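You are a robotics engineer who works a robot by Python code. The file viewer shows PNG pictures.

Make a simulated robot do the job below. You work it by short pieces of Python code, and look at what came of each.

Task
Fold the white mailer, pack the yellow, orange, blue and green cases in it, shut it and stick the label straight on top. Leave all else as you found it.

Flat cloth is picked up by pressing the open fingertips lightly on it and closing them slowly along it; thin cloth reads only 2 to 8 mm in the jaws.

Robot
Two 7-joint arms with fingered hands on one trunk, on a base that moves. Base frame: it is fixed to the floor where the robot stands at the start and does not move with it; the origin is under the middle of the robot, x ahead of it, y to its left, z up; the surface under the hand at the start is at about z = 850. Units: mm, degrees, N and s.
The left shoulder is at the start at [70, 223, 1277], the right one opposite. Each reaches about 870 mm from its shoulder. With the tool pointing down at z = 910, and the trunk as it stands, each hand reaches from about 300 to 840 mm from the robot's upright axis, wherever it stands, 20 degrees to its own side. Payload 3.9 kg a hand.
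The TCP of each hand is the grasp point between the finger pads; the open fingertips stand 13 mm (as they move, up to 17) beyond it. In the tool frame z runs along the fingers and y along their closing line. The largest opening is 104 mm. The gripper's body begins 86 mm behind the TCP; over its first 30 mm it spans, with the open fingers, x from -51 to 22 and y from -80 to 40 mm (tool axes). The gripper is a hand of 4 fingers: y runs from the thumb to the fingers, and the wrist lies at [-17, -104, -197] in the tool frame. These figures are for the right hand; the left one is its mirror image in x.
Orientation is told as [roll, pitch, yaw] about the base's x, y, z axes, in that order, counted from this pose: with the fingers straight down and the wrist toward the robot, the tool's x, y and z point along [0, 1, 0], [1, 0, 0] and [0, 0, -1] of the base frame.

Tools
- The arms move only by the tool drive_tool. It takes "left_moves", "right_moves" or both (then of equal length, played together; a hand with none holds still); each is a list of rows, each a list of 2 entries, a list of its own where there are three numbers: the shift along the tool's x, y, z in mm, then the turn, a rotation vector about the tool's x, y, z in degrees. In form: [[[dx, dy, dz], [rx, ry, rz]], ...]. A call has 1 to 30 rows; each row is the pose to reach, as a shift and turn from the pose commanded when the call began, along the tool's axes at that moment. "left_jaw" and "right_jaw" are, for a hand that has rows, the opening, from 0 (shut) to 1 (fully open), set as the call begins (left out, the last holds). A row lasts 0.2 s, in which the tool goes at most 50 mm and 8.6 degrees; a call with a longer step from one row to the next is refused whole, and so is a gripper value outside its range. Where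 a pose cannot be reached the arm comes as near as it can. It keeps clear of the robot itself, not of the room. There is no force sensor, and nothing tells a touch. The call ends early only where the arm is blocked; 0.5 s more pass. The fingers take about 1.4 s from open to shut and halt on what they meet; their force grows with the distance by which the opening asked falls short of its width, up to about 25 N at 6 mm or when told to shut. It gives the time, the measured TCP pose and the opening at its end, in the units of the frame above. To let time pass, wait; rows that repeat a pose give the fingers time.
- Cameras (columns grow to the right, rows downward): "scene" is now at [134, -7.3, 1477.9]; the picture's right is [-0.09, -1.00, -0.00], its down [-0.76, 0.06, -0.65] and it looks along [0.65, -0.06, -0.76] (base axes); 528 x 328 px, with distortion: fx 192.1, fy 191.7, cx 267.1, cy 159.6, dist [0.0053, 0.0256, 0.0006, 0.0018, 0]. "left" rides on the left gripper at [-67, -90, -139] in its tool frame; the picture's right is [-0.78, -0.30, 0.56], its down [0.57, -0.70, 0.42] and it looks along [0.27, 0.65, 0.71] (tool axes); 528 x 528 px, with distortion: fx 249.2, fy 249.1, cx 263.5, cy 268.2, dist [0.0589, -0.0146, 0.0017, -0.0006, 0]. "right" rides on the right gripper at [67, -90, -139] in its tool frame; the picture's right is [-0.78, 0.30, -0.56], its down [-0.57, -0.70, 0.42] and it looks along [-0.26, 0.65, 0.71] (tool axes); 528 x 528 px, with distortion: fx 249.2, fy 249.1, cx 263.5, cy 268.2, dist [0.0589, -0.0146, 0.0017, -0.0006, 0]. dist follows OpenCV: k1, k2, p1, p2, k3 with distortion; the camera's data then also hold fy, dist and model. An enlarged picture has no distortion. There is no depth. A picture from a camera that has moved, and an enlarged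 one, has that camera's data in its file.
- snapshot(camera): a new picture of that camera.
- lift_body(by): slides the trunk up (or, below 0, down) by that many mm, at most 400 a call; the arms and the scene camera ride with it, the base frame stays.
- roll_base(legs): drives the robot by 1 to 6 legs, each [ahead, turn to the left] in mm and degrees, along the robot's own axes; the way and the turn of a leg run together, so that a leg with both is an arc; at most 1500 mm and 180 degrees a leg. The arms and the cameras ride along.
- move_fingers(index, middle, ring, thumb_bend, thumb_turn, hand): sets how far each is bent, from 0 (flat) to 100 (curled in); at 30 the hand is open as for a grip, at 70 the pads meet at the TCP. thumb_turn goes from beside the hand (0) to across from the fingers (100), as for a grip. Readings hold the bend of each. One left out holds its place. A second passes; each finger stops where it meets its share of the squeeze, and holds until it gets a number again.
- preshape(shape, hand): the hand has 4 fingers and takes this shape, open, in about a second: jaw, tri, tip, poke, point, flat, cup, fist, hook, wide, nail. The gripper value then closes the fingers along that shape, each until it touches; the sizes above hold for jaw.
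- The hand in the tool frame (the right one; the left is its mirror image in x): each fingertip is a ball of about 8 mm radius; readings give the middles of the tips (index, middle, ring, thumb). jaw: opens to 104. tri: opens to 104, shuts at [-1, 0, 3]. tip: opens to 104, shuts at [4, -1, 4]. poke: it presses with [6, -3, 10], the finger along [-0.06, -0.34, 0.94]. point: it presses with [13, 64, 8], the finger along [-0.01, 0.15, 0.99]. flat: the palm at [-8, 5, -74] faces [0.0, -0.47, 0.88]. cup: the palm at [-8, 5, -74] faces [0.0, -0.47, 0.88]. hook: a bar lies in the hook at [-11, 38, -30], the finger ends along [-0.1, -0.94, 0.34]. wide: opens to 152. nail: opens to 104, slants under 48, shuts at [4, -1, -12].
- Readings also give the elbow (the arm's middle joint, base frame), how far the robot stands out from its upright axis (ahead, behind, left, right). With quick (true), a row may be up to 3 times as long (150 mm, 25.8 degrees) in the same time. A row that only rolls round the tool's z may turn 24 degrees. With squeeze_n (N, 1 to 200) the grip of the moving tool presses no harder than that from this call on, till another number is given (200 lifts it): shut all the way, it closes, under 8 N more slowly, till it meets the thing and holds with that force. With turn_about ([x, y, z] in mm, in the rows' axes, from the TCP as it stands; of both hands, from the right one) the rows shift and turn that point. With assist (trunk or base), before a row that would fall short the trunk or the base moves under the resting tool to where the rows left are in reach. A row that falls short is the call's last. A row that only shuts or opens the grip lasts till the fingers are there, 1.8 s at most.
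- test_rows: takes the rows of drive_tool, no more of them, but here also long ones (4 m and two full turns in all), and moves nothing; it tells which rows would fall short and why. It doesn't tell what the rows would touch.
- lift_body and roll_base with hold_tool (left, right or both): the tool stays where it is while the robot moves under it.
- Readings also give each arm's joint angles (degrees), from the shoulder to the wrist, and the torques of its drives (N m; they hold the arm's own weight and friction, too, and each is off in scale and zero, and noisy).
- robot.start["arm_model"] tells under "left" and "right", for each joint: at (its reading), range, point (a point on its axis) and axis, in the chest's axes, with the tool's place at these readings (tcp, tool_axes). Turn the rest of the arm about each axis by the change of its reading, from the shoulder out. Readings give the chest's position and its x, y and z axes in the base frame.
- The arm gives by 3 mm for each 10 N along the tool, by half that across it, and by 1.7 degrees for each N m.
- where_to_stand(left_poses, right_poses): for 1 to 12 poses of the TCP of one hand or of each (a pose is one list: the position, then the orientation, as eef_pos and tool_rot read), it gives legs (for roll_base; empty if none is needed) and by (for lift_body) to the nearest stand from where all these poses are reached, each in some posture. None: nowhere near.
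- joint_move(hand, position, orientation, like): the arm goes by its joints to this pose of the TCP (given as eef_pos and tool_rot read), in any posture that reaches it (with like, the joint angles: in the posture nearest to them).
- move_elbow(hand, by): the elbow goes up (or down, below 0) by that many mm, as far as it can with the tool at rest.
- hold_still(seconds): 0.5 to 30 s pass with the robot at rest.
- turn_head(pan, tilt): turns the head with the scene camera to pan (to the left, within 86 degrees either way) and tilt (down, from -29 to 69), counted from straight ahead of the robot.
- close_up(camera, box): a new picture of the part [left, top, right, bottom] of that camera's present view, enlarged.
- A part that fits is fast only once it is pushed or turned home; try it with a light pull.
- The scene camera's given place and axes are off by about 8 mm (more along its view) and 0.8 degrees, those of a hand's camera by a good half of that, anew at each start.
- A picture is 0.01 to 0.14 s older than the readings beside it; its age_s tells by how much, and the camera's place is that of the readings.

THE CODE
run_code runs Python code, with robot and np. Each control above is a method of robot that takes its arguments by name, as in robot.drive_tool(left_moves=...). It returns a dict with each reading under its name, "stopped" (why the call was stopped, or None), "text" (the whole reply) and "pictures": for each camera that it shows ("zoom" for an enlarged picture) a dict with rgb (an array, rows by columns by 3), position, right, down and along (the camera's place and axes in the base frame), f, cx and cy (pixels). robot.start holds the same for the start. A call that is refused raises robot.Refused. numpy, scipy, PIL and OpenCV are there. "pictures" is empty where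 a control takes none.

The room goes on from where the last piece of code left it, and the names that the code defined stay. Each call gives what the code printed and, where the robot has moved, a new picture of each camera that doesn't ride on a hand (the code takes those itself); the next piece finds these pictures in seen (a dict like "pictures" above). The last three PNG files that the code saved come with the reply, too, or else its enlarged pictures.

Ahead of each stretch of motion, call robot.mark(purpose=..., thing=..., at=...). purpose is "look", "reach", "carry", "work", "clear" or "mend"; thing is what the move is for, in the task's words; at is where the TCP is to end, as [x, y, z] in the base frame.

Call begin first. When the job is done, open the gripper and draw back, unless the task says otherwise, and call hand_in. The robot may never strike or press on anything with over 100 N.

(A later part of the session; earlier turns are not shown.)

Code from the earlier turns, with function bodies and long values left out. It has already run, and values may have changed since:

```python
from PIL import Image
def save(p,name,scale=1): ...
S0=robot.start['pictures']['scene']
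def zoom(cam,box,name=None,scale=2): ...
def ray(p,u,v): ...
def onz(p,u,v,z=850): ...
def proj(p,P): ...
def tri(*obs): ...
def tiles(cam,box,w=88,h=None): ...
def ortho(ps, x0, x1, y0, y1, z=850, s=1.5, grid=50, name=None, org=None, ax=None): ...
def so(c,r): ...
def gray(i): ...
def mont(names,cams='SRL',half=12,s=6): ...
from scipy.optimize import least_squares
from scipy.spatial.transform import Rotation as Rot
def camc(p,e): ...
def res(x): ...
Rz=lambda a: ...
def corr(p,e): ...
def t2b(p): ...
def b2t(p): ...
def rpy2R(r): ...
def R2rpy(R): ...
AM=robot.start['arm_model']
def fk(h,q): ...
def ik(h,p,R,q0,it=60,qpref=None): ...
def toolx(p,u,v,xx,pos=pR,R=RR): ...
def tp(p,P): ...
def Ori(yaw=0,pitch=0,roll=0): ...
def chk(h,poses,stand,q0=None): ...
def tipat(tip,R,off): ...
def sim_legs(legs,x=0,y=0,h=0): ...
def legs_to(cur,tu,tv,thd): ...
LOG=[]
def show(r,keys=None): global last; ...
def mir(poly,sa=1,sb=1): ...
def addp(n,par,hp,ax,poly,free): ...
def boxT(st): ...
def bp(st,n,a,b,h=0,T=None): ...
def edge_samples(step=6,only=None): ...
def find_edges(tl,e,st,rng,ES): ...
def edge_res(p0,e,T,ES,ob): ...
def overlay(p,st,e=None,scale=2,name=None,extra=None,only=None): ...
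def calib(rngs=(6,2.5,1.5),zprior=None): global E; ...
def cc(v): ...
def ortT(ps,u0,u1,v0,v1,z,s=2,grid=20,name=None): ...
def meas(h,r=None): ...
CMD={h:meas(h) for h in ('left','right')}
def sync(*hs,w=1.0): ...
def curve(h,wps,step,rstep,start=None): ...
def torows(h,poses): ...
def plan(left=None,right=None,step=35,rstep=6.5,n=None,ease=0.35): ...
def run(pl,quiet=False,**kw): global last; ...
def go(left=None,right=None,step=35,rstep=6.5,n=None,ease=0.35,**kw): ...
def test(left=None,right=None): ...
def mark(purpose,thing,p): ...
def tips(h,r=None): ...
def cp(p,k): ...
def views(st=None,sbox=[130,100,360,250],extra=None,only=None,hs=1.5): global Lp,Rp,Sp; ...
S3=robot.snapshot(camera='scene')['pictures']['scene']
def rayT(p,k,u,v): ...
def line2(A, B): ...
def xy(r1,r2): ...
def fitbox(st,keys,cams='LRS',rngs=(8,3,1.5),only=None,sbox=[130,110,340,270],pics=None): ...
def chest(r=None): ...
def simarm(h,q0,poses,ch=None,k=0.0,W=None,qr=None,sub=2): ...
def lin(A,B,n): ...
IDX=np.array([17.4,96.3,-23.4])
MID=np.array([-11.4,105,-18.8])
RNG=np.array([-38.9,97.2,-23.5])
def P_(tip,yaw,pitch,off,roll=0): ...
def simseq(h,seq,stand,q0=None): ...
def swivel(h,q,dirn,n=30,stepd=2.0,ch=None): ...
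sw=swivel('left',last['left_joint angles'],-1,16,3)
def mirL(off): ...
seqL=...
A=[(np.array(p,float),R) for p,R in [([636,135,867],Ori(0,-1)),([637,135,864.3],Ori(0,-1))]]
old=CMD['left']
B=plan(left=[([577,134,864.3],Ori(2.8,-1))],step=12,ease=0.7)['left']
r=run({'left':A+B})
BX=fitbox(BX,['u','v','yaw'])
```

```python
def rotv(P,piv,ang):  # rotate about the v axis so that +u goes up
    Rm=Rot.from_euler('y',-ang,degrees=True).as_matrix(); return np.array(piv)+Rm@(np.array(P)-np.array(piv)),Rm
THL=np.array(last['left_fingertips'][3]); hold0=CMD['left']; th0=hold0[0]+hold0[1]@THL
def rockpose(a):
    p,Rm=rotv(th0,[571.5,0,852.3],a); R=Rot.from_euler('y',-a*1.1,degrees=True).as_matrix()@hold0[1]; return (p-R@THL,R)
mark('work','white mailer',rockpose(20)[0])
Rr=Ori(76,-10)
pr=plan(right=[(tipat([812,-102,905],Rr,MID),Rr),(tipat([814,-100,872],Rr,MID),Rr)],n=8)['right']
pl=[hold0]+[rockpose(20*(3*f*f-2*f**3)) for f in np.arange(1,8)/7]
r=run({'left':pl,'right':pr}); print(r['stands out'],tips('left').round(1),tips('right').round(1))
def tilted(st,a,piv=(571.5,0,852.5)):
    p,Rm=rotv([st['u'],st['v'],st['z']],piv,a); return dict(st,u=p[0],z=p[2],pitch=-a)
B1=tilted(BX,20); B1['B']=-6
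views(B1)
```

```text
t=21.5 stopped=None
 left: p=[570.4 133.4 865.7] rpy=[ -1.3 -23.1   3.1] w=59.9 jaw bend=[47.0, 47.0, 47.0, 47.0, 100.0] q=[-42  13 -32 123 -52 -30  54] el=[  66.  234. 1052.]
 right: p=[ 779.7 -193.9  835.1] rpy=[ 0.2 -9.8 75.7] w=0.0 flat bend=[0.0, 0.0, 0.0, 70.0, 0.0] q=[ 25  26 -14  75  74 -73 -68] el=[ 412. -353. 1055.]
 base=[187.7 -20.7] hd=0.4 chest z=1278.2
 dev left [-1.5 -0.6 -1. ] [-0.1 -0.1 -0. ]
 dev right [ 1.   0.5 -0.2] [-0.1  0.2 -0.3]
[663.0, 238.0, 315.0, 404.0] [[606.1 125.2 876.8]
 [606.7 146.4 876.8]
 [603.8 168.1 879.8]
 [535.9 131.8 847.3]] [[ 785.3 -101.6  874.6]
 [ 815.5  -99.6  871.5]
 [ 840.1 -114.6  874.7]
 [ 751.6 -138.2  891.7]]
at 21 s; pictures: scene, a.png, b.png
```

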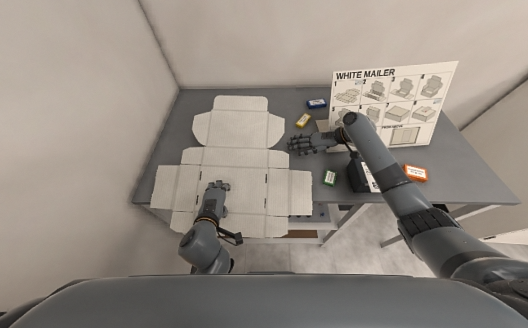

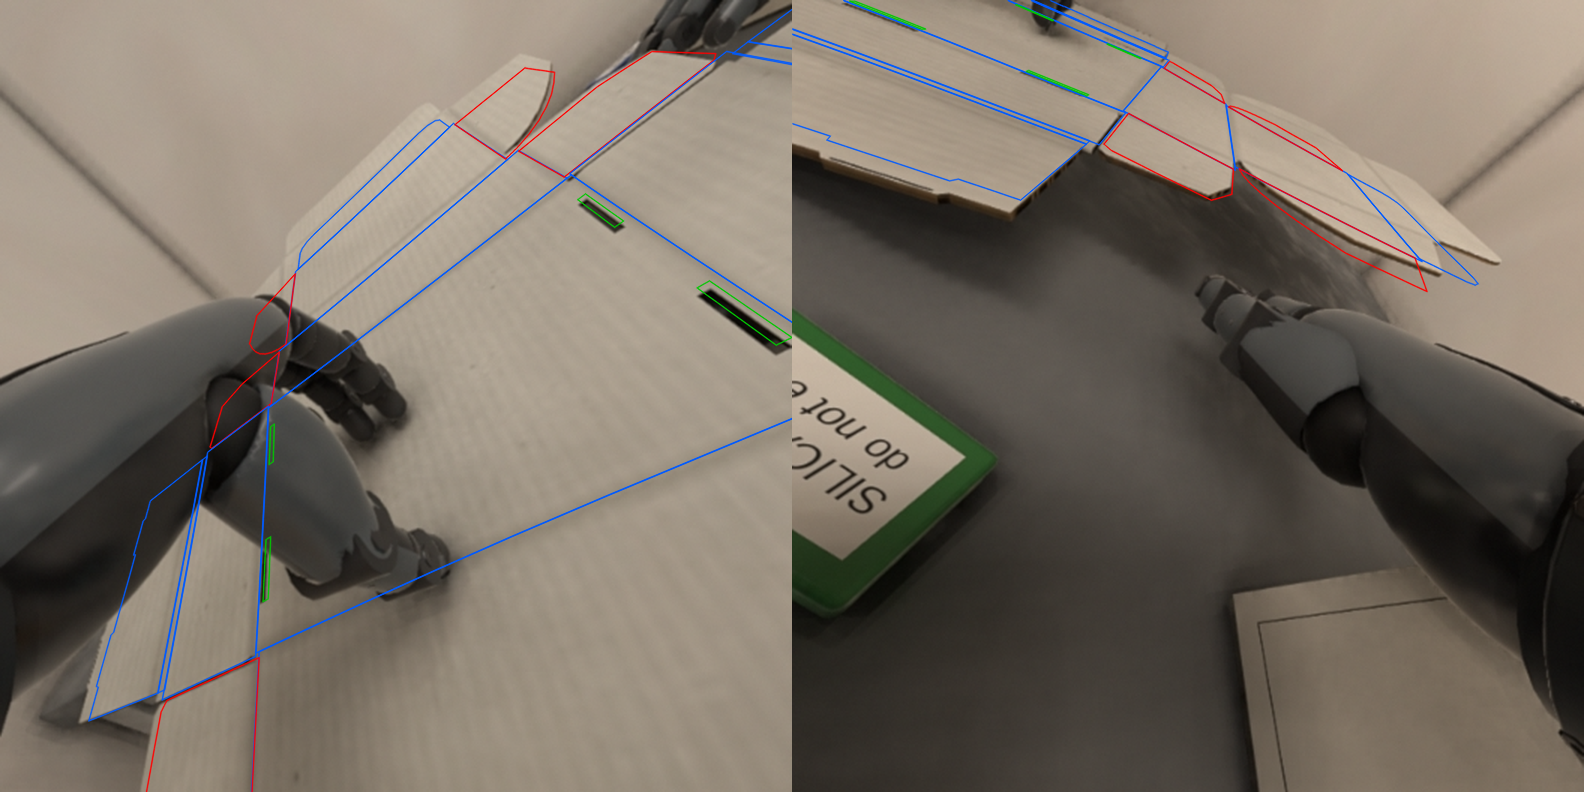

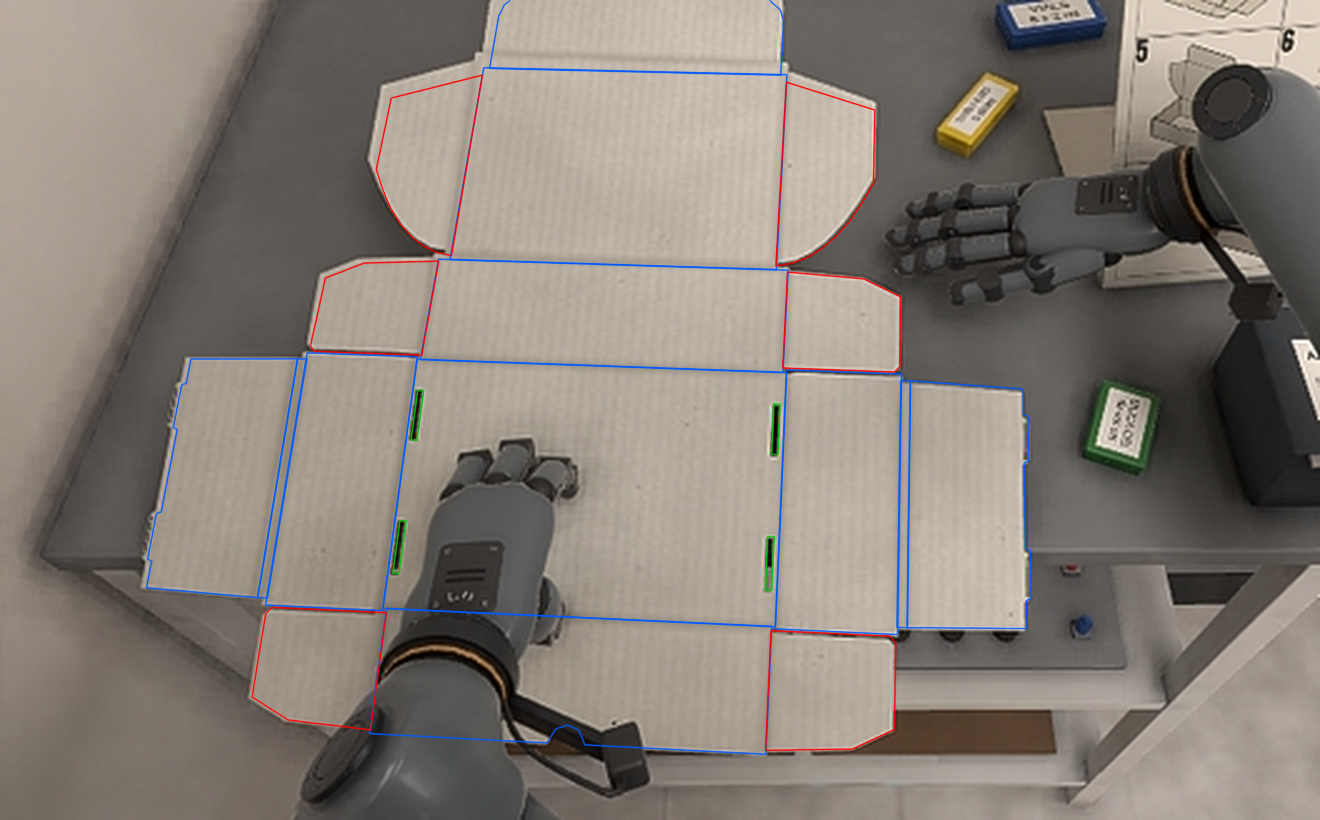

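```python
B1['B']=-2
B1=fitbox(B1,['u','v','z','yaw','pitch','B','lid','oL','oR'],cams='LS',sbox=[135,80,340,250])
def bloc(st,n,P):
    R,t=boxT(st)[n]; return (np.atleast_2d(P)-t)@np.linalg.inv(R).T
print(bloc(B1,'lid',tips('right')).round(1)); print(bloc(B1,'base',tips('left')).round(1))
tgt=bp(B1,'lid',196,-141,-17); print(tgt)
Rr=Ori(86,-17); pI=tipat(tgt,Rr,IDX)
print(bloc(B1,'lid',pI+np.array(last['right_fingertips'])@Rr.T).round(1))
simseq('right',[('ins',(pI,Rr))],None)
```

```text
{'u': 610.7, 'v': 115.0, 'z': 868.4, 'yaw': -3.0, 'pitch': -18.9, 'B': 4.7, 'lid': -6.5, 'oL': 2.0, 'oR': -0.3} [82, 361] 0.31
[[ 177.4 -204.5  -58.9]
 [ 204.9 -201.   -70.6]
 [ 229.7 -214.6  -74.9]
 [ 152.4 -242.4  -33.6]]
[[ -2.1   9.8   9.5]
 [ -2.6  30.7   9.6]
 [ -5.4  52.   13.7]
 [-77.3  12.7   4.4]]
[794.18200945 -37.55904086 920.75536283]
[[ 196.  -141.   -17. ]
 [ 222.8 -132.   -27.2]
 [ 249.2 -141.2  -33. ]
 [ 176.2 -185.6    0.8]]
  ins      q=[ 36  21 -15  63  81 -78 -76] el=[ 464. -314. 1079.] e=0
at 21 s; pictures: 195_zoom.png, 196_zoom.png, 197_zoom.png
```

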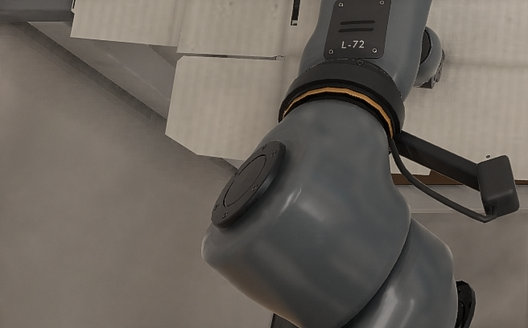

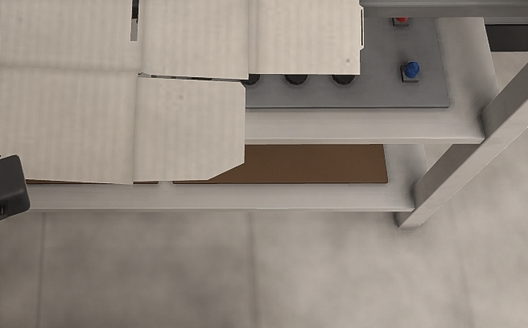

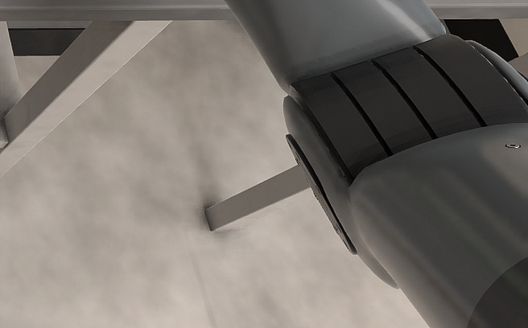

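```python
_zoom=zoom
def blank_png():
    Image.new('RGB',(8,8)).save('z.png')
BX.update(u=613.5,v=114.8,yaw=-3.0)
def backpose(tilt,B,a=196,b=-141,h=-10.5):
    st=tilted(BX,tilt) if tilt else dict(BX); st['B']=B
    f=np.clip((B+tilt-19)/70,0,1); R=Ori(86+10*f,-17+7*f)
    return (tipat(bp(st,'lid',a,b,h),R,IDX),R)
mark('reach','white mailer',pI)
R1_=Ori(80,-14)
r=go(right=[(tipat([790,-75,895],R1_,IDX),R1_),(pI,Rr)],step=20,quiet=True)
hold1=(hold0[0]+[0,0,-2.0],Rot.from_euler('y',3,degrees=True).as_matrix()@hold0[1])
n=6; pl=[];pr=[]
for i in range(1,n+1):
    f=i/n; t=19*(1-f); p,R=rockpose(t*20/19)
    pl.append((p+[0,0,-2.0*f],Rot.from_euler('y',3*f,degrees=True).as_matrix()@R)); pr.append(backpose(t,45*f))
for B in (51,57,63,69,73,75): pl.append(pl[-1]); pr.append(backpose(0,B))
mark('work','white mailer',pr[-1][0])
r=run({'left':pl,'right':pr}); print(r['stands out'],tips('left').round(1))
B2=dict(BX,B=70,lid=5,dR=5)
views(B2)
```

```text
dev right [ 0.1 -2.  -0.4] [-0.2  0.2 -0.1]
!! time: 25.6
left_eef_pos: [588.6, -42.3, 870.3]
left_tool_rot: [-1.0, -13.1, -13.7]
left_gripper_width: 59.7
left_shape: jaw
left_bend: [47.0, 47.0, 47.0, 47.0, 100.0]
left_fingertips: [[-10.0, 36.7, 3.8], [11.0, 37.6, 4.4], [32.9, 37.9, 0.1], [-0.1, -39.7, 3.5]]
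left_joint angles: [-35.8, 13.5, -33.5, 127.9, -34.2, -47.6, 39.4]
left_joint torques: [-0.61, -0.62, -0.01, 7.77, -0.83, 0.36, 0.04]
left_elbow: [166.3, 201.0, 1035.4]
right_eef_pos: [731.6, -360.9, 877.2]
right_tool_rot: [0.0, -15.4, 70.0]
right_gripper_width: 0.0
right_shape: flat
right_bend: [0.0, 0.0, 0.0, 70.0, 0.0]
right_fingert
t=25.6 stopped=stopped in row 5 (left hand): the arm was blocked; the commanded pose is now the measured one
 left: p=[574.3 135.7 870.3] rpy=[ -1.  -13.1   3.7] w=59.7 jaw bend=[47.0, 47.0, 47.0, 47.0, 100.0] q=[-36  14 -34 128 -34 -48  39] el=[  99.  242. 1035.]
 right: p=[ 806.  -125.6  877.2] rpy=[  0.  -15.4  87.4] w=0.0 flat bend=[0.0, 0.0, 0.0, 70.0, 0.0] q=[ 37  21 -16  65  80 -79 -75] el=[ 466. -316. 1082.]
 base=[187.5 -20.7] hd=0.5 chest z=1277.6
 dev left [-2.7  1.7  8. ] [ -0.3 -15.1   0.8]
 dev right [ 55.6  -3.1 -45.6] [ 4.   0.  -6.6]
[671.0, 239.0, 326.0, 370.0] [[611.5 128.  875.1]
 [611.2 149.  874.4]
 [609.2 170.9 878.2]
 [536.5 133.  857.9]]
at 26 s; pictures: scene, a.png, b.png
```

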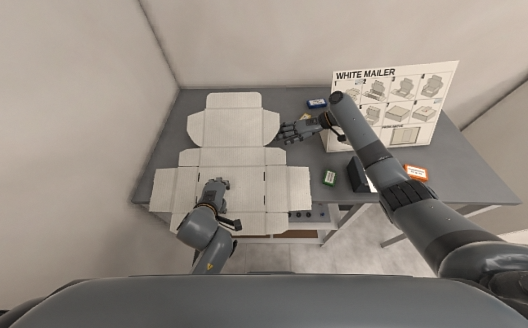

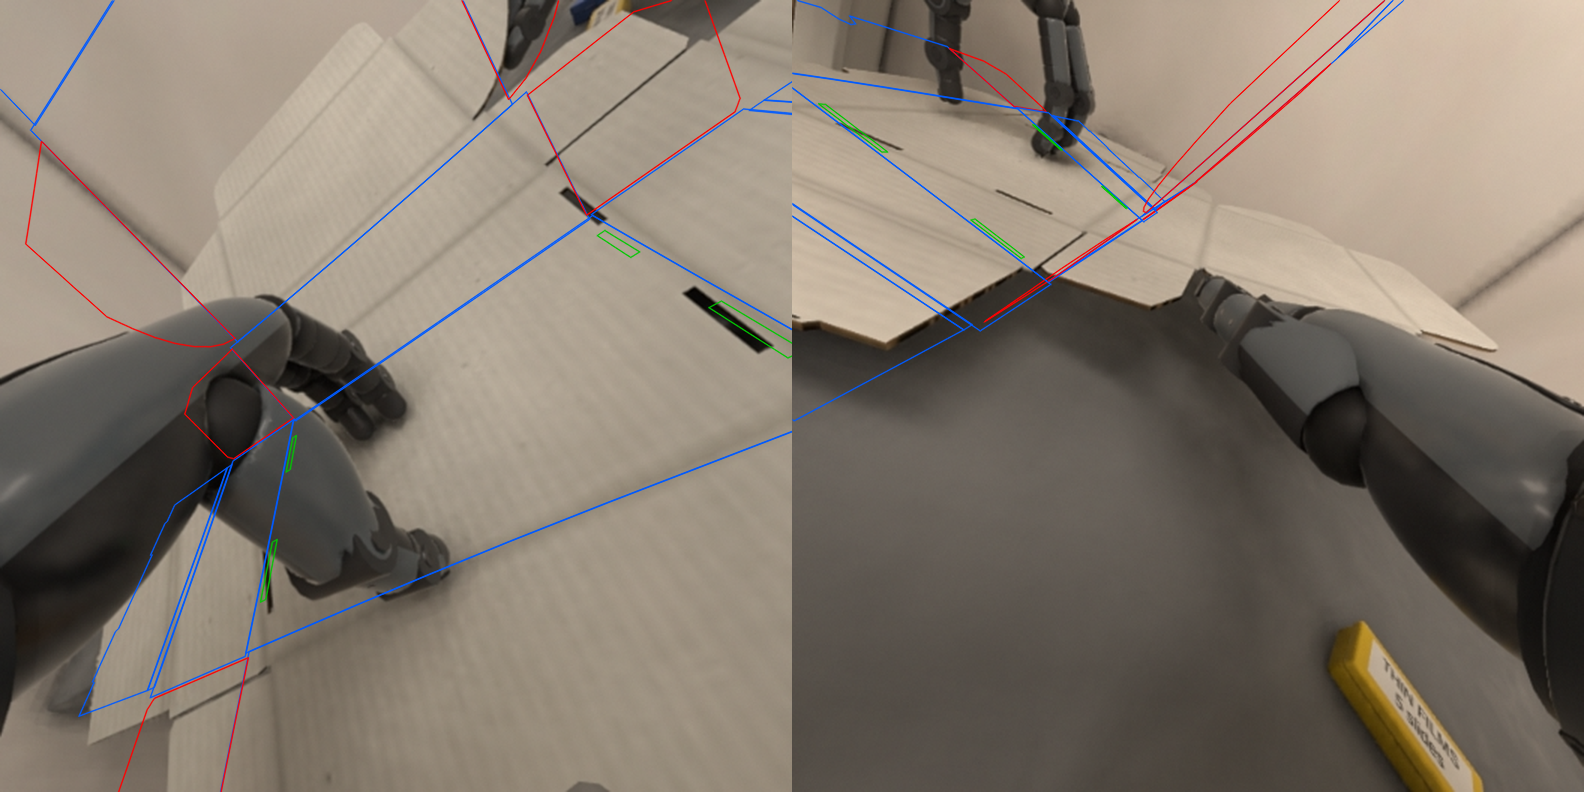

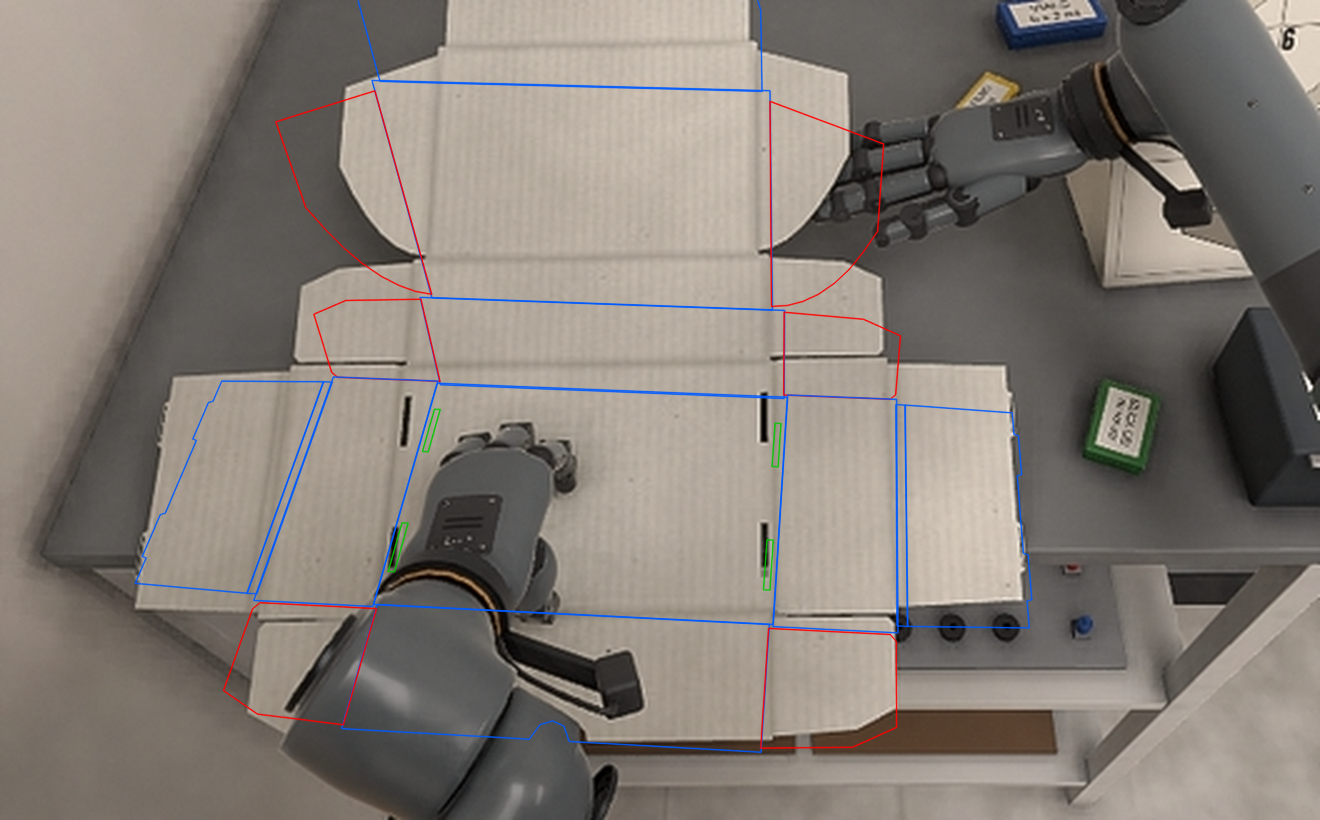

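```python
print(LOG[-1]['text'][560:])
sync('left','right')
B2=tilted(dict(BX,yaw=0.8,v=120,u=615),15); B2.update(B=8,lid=0)
B2=fitbox(B2,['u','v','z','yaw','pitch','roll','B','lid','dR','oL','oR'],cams='LRS',sbox=[135,80,340,250],rngs=(10,6,3,1.5))
print(bloc(B2,'lid',tips('right')).round(1)); print(bloc(B2,'base',tips('left')).round(1))
for l in LOG[-5:]: print(l['left_joint torques'],l['right_joint torques'])
views(B2)
```

```text
[0.0, 0.0, 0.0, 70.0, 0.0]
right_fingertips: [[16.8, 95.8, -24.0], [-10.7, 105.2, -18.9], [-38.9, 97.2, -23.5], [41.1, 56.0, -47.6]]
right_joint angles: [36.9, 21.3, -15.9, 64.6, 79.8, -79.4, -74.7]
right_joint torques: [18.64, 4.5, 5.57, 7.23, 0.58, 0.14, 0.16]
right_elbow: [350.6, -441.0, 1081.7]
left joints allow a turn about the tool's z of: [320.0, -20.0]
right joints allow a turn about the tool's z of: [130.0, -30.0]
trunk travel left (down, up): [-730.0, 210.0]
robot x, y, heading: [172.7, -75.8, -16.9]
stands out: [671.0, 239.0, 326.0, 370.0]
chest position: [171.6, -76.0, 1277.6]
chest axes: [[0.9555, -0.295, 0.0], [0.295, 0.9555, 0.0012], [-0.0004, -0.0012, 1.0]]
head pan, tilt: [0.0, 55.1]
stopped in row 5 (left hand): the arm was blocked; the commanded pose is now the measured one
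{'u': 612.5, 'v': 119.4, 'z': 869.6, 'yaw': 0.5, 'pitch': -18.9, 'roll': -0.0, 'B': 0.4, 'lid': 4.1, 'dR': 8.5, 'oL': -0.6, 'oR': 0.0} [72, 88, 375] 0.15
[[ 185.  -157.7   -8.1]
 [ 209.4 -148.9  -21.2]
 [ 235.4 -159.2  -30. ]
 [ 165.7 -200.4   13.4]]
[[  0.8   8.4   5.4]
 [  0.5  29.2   4.8]
 [  0.   50.8   9. ]
 [-74.6  14.   13.3]]
[5.65, -0.4, 0.62, 8.51, -1.12, 0.59, 0.06] [16.07, 5.65, 6.41, 6.77, 0.07, 0.32, 0.26]
[-0.11, -0.05, -0.15, 6.79, -0.45, 0.09, -0.03] [16.0, 5.43, 6.37, 6.82, 0.08, 0.31, 0.24]
[-2.11, -0.33, -0.56, 7.33, -0.64, 0.5, 0.08] [15.58, 5.09, 5.78, 6.8, 0.23, 0.3, 0.21]
[-1.05, -0.78, -0.24, 8.74, -0.99, 0.65, 0.05] [17.68, 4.85, 5.39, 7.04, 0.41, 0.11, 0.26]
[-0.61, -0.62, -0.01, 7.77, -0.83, 0.36, 0.04] [18.64, 4.5, 5.57, 7.23, 0.58, 0.14, 0.16]
at 26 s; pictures: a.png, b.png
```

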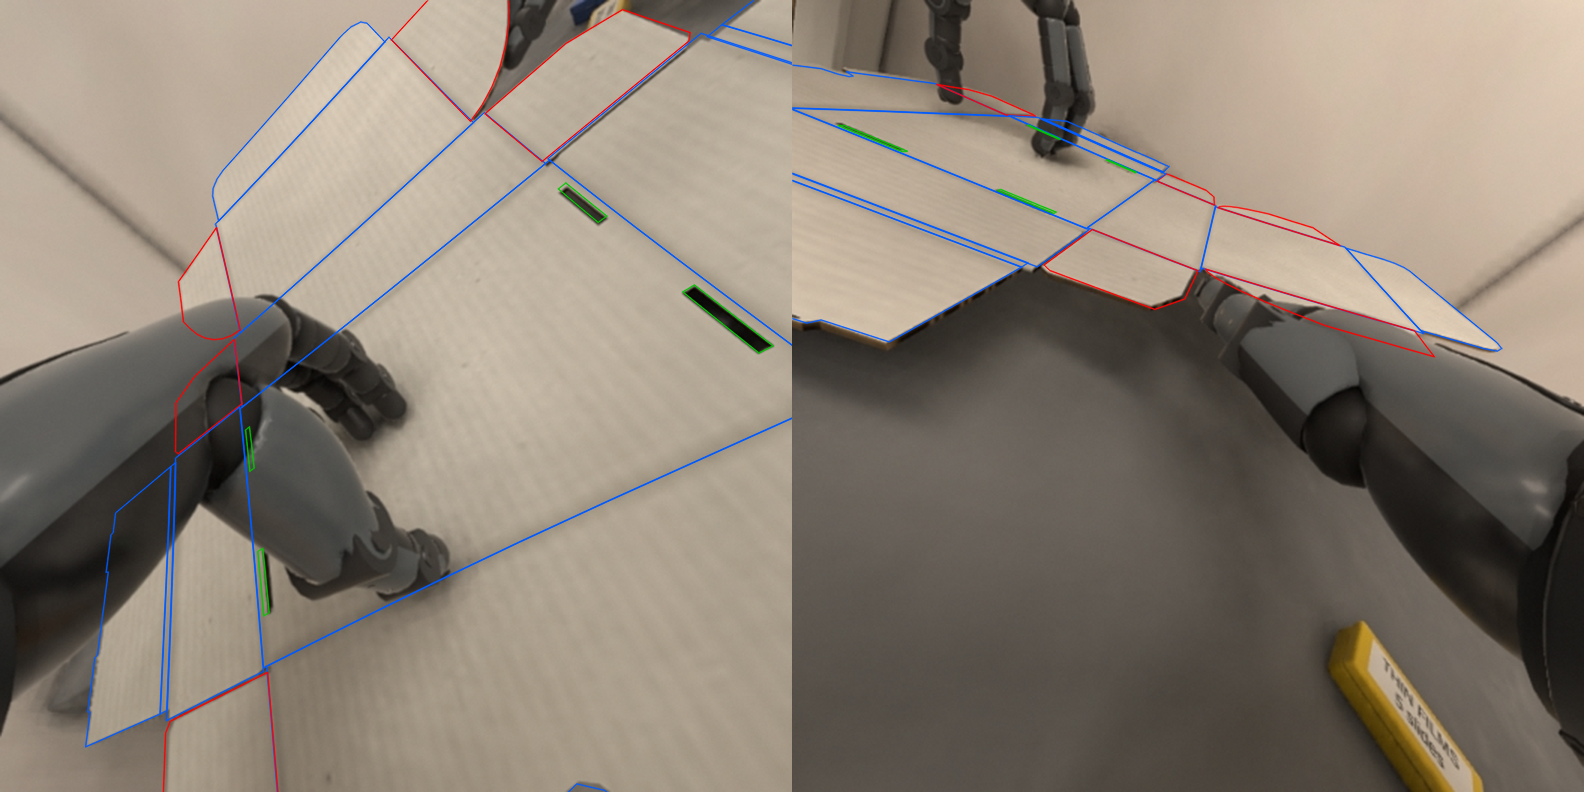

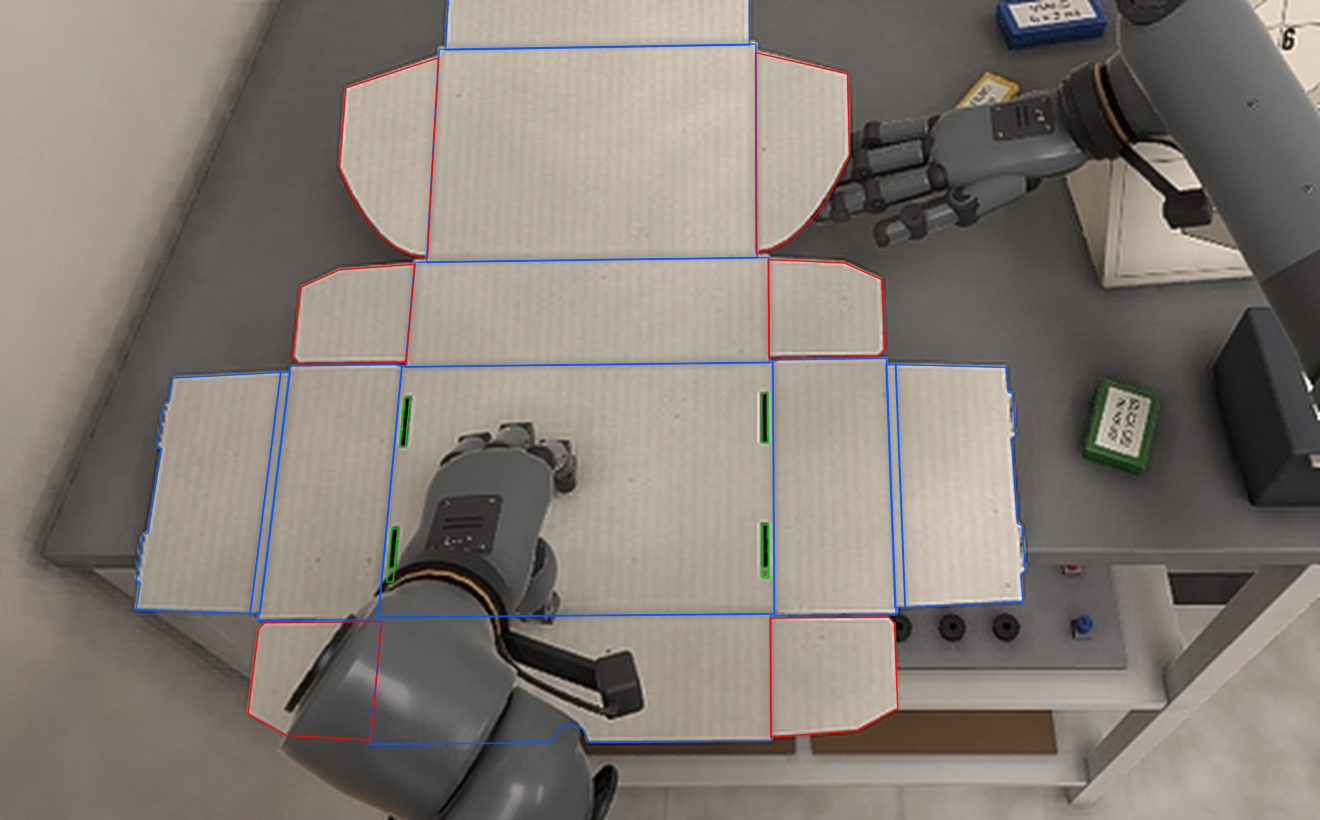

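```python
def atz(r_,z): o,d=r_; return (o+d*(z-o[2])/d[2]).round()
for z in (950,1000,1030,1060,1100):
    print(z,[atz(rayT(S0,'S',*q),z)[:2] for q in [(129,254),(148,258),(147,263),(110,325)]],[atz(rayT(S3,'S',*q),z)[:2] for q in [(154,227.5),(180,219.5)]])
Image.fromarray(S0['rgb'][220:328,80:200]).resize((960,864),Image.LANCZOS).save('a.png')
Image.fromarray(S3['rgb'][180:260,130:230]).resize((1000,800),Image.LANCZOS).save('b.png')
for l in LOG: print(l['time'],b2t(l['left_elbow']).round(),l['stands out'])
```

```text
950 [array([178., 422.]), array([179., 368.]), array([169., 363.]), array([ 54., 363.])] [array([ 21., 360.]), array([ 92., 358.])]
1000 [array([173., 386.]), array([174., 336.]), array([164., 332.]), array([ 60., 332.])] [array([ 43., 331.]), array([108., 330.])]
1030 [array([169., 364.]), array([170., 318.]), array([161., 313.]), array([ 64., 314.])] [array([ 57., 314.]), array([118., 313.])]
1060 [array([166., 342.]), array([167., 299.]), array([159., 295.]), array([ 68., 295.])] [array([ 70., 297.]), array([127., 295.])]
1100 [array([162., 313.]), array([163., 274.]), array([155., 270.]), array([ 73., 270.])] [array([ 88., 273.]), array([140., 272.])]
4.5 [288. 166. 989.] [576.0, 238.0, 285.0, 436.0]
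5.4 [288. 165. 989.] [610.0, 238.0, 286.0, 436.0]
9.1 [328. 260. 999.] [660.0, 238.0, 349.0, 409.0]
10.4 [ 316.  263. 1001.] [660.0, 238.0, 350.0, 408.0]
12.7 [ 207.  291. 1003.] [661.0, 238.0, 380.0, 409.0]
14.6 [ 208.  292. 1004.] [661.0, 238.0, 380.0, 409.0]
16.4 [ 208.  292. 1004.] [661.0, 238.0, 380.0, 409.0]
17.4 [198. 244. 996.] [660.0, 238.0, 327.0, 408.0]
19.4 [ 140.  247. 1012.] [660.0, 238.0, 331.0, 408.0]
21.5 [  66.  234. 1052.] [663.0, 238.0, 315.0, 404.0]
23.5 [  67.  233. 1054.] [674.0, 238.0, 314.0, 366.0]
25.6 [  99.  242. 1035.] [671.0, 239.0, 326.0, 370.0]
at 26 s; pictures: a.png, b.png
```

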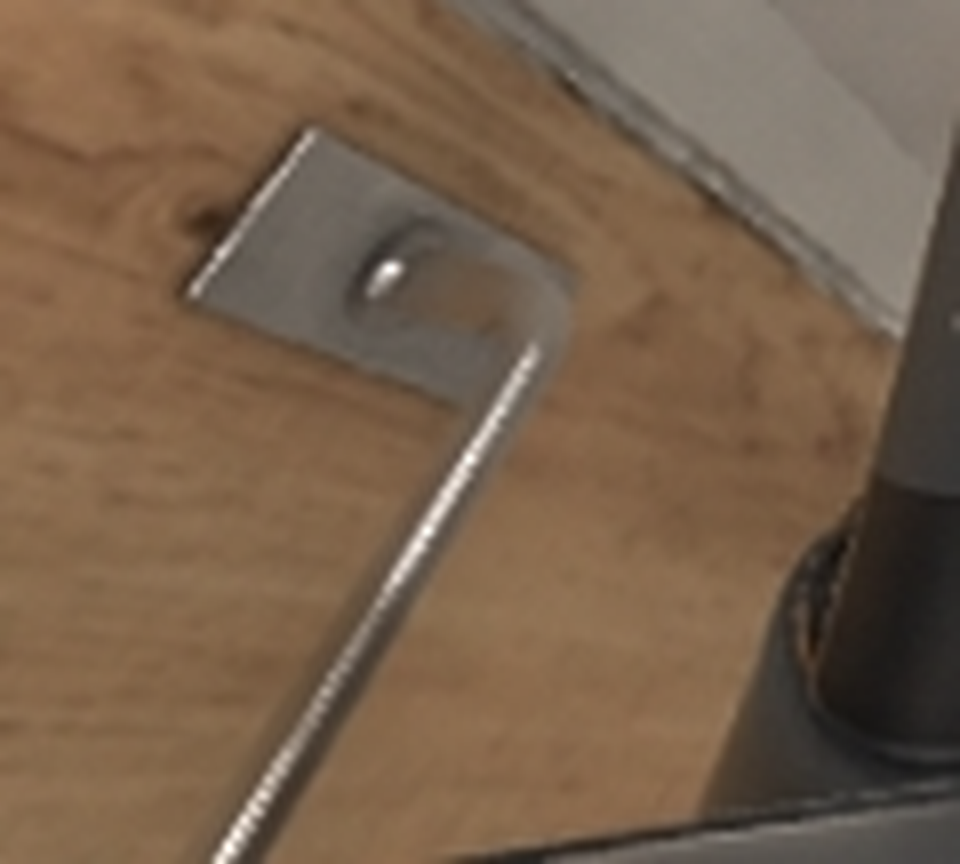

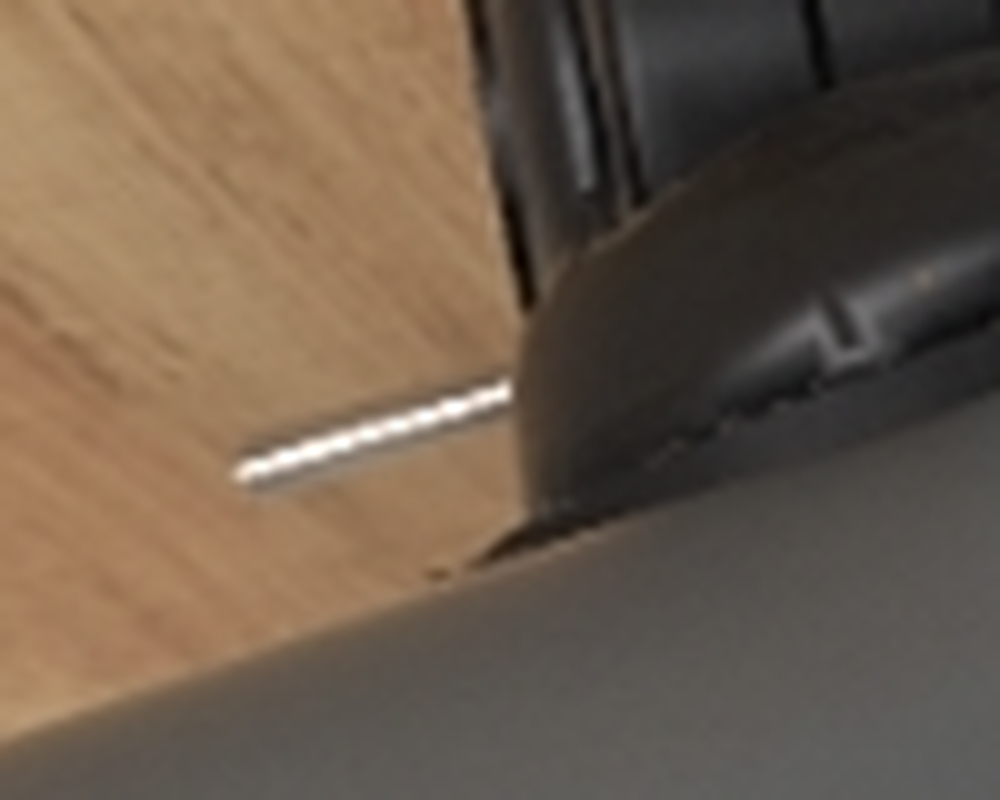

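```python
MIDL=mirL(MID); IDXL=mirL(IDX)
BX.update(u=614.5,v=119.4,yaw=0.5)
holdL=P_(bp(BX,'base',52,15,8-1.5),0,14,MIDL)
print(holdL[0],bloc(BX,'base',holdL[0]+mirL(np.array([IDX,MID,RNG,[41.1,56,-47.6]]))@holdL[1].T).round(1))
up=(CMD['left'][0]+[4,-3,24],Ori(2,-6))
simseq('left',[('up',up),('hold',holdL)],None)
mark('mend','white mailer',holdL[0])
r=go(left=[up],step=12,quiet=True)
r=robot.preshape(shape='flat',hand='left'); show(r); print(r['left_fingertips'],r['stands out'])
views(B2)
```

```text
[560.6270015  123.65850687 868.33581426] [[ 44.5 -13.4  13. ]
 [ 52.   15.    6.5]
 [ 45.9  42.2  12.9]
 [ 11.5 -36.5  45.8]]
  up       q=[-28  14 -34 133 -24 -64  32] el=[ 130.  250. 1018.] e=0
  hold     q=[-18  11 -31 128  -9 -87  26] el=[186. 241. 998.] e=0
 dev left [-0.4  1.   0. ] [0.2 0.1 0. ]
t=27.9 stopped=None
 left: p=[577.4 133.5 894.3] rpy=[ 0.1 -5.9  2. ] w=95.9 flat bend=[2.0, 2.0, 3.0, 75.0, 4.0] q=[-29  14 -34 133 -25 -64  32] el=[ 132.  248. 1014.]
 right: p=[ 804.4 -124.6  877.5] rpy=[ -0.1 -15.4  87.5] w=0.0 flat bend=[0.0, 0.0, 0.0, 70.0, 0.0] q=[ 37  21 -16  64  80 -79 -75] el=[ 464. -318. 1079.]
 base=[187.4 -20.7] hd=0.6 chest z=1276.8
[[-16.3, 93.1, -21.2], [10.9, 102.5, -16.2], [37.8, 93.9, -20.5], [-43.6, 53.2, -46.0]] [671.0, 239.0, 335.0, 369.0]
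at 28 s; pictures: scene, a.png, b.png
```

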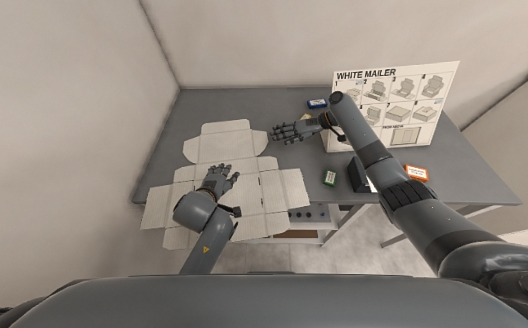

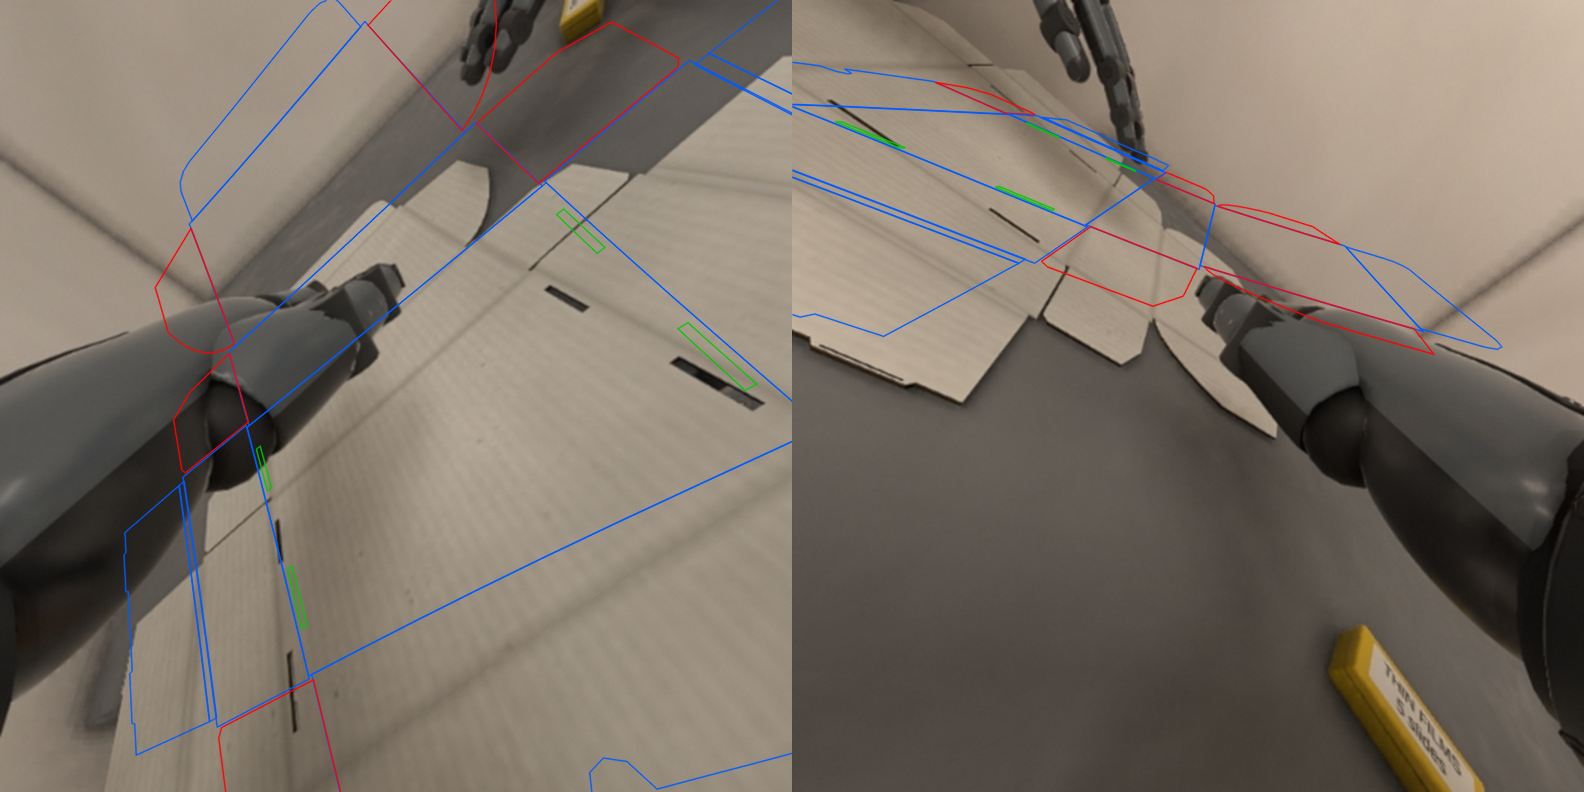

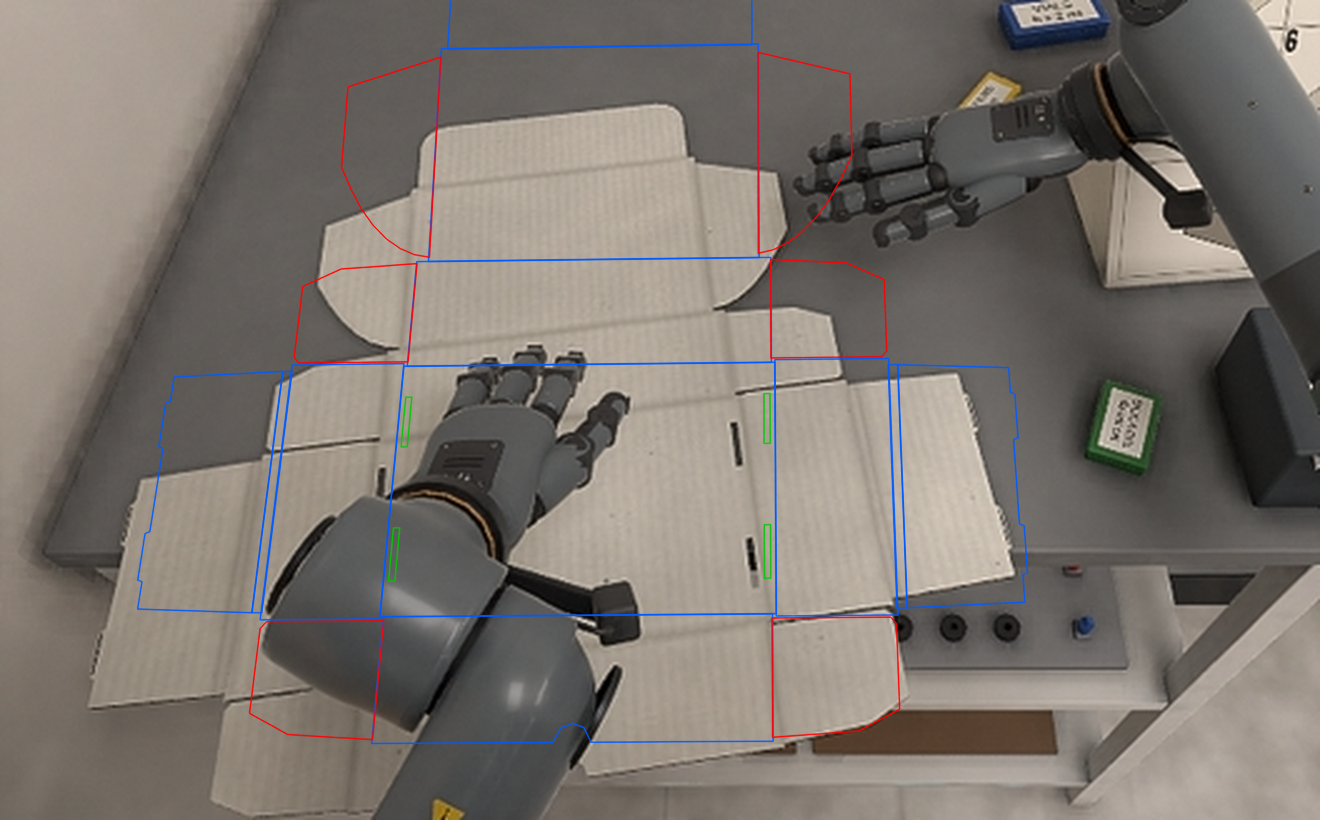

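```python
def picks_fit(st,keys,pk,prior=0.02):
    # pk: (picture, camkey, u, v, panel, a, b)
    x0=np.array([st.get(k,0) for k in keys],float); rs=[(rayT(p,k,u,v),n,a,b) for p,k,u,v,n,a,b in pk]
    def f(x):
        s=dict(st,**dict(zip(keys,x))); T=boxT(s); r=[]
        for (o,d),n,a,b in rs:
            X=bp(s,n,a,b,0,T)-o; r+=list(X-d*(X@d))
        return np.concatenate([r,(x-x0)*prior])
    s=least_squares(f,x0,loss='soft_l1'); st=dict(st,**dict(zip(keys,s.x)))
    print({k:round(float(st[k]),1) for k in keys},np.linalg.norm(s.fun[:3*len(pk)].reshape(-1,3),axis=1).round(1)); return st
def sp(x,y,n,a,b,s=2.5): return (Sp,'S',(x+.5)/s-.5,(y+.5)/s-.5,n,a,b)
def lp(x,y,n,a,b,s=1.5): return (Lp,'L',(x+.5)/s-.5,(y+.5)/s-.5,n,a,b)
def rp(x,y,n,a,b,s=1.5): return (Rp,'R',(x-528*s+.5)/s-.5,(y+.5)/s-.5,n,a,b)
BX=picks_fit(BX,['u','v','yaw'],[sp(960,374,'iR',74.7,-277.1),sp(1013,575,'iR',-74.7,-277.1),sp(90,707,'iL',-74.7,277.1),sp(778,173,'dR',282.2,-177.9)])
BX=fitbox(BX,['u','v','yaw'],rngs=(4,2))
Bt=fitbox(BX,['u','v','z','yaw','B','lid','dR','F','oL','oR'],rngs=(3,1.5))
views(BX)
```

```text
{'u': 591.1, 'v': 132.3, 'yaw': 8.3} [0.9 1.5 0.4 0.9]
{'u': 589.7, 'v': 132.9, 'yaw': 8.4} [178, 161, 345] 0.33
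{'u': 589.6, 'v': 132.9, 'z': 854.6, 'yaw': 8.4, 'B': 0.8, 'lid': -1.0, 'dR': 1.4, 'F': 0.5, 'oL': 0.2, 'oR': 0.1} [164, 151, 341] 0.27
at 28 s; pictures: a.png, b.png
```

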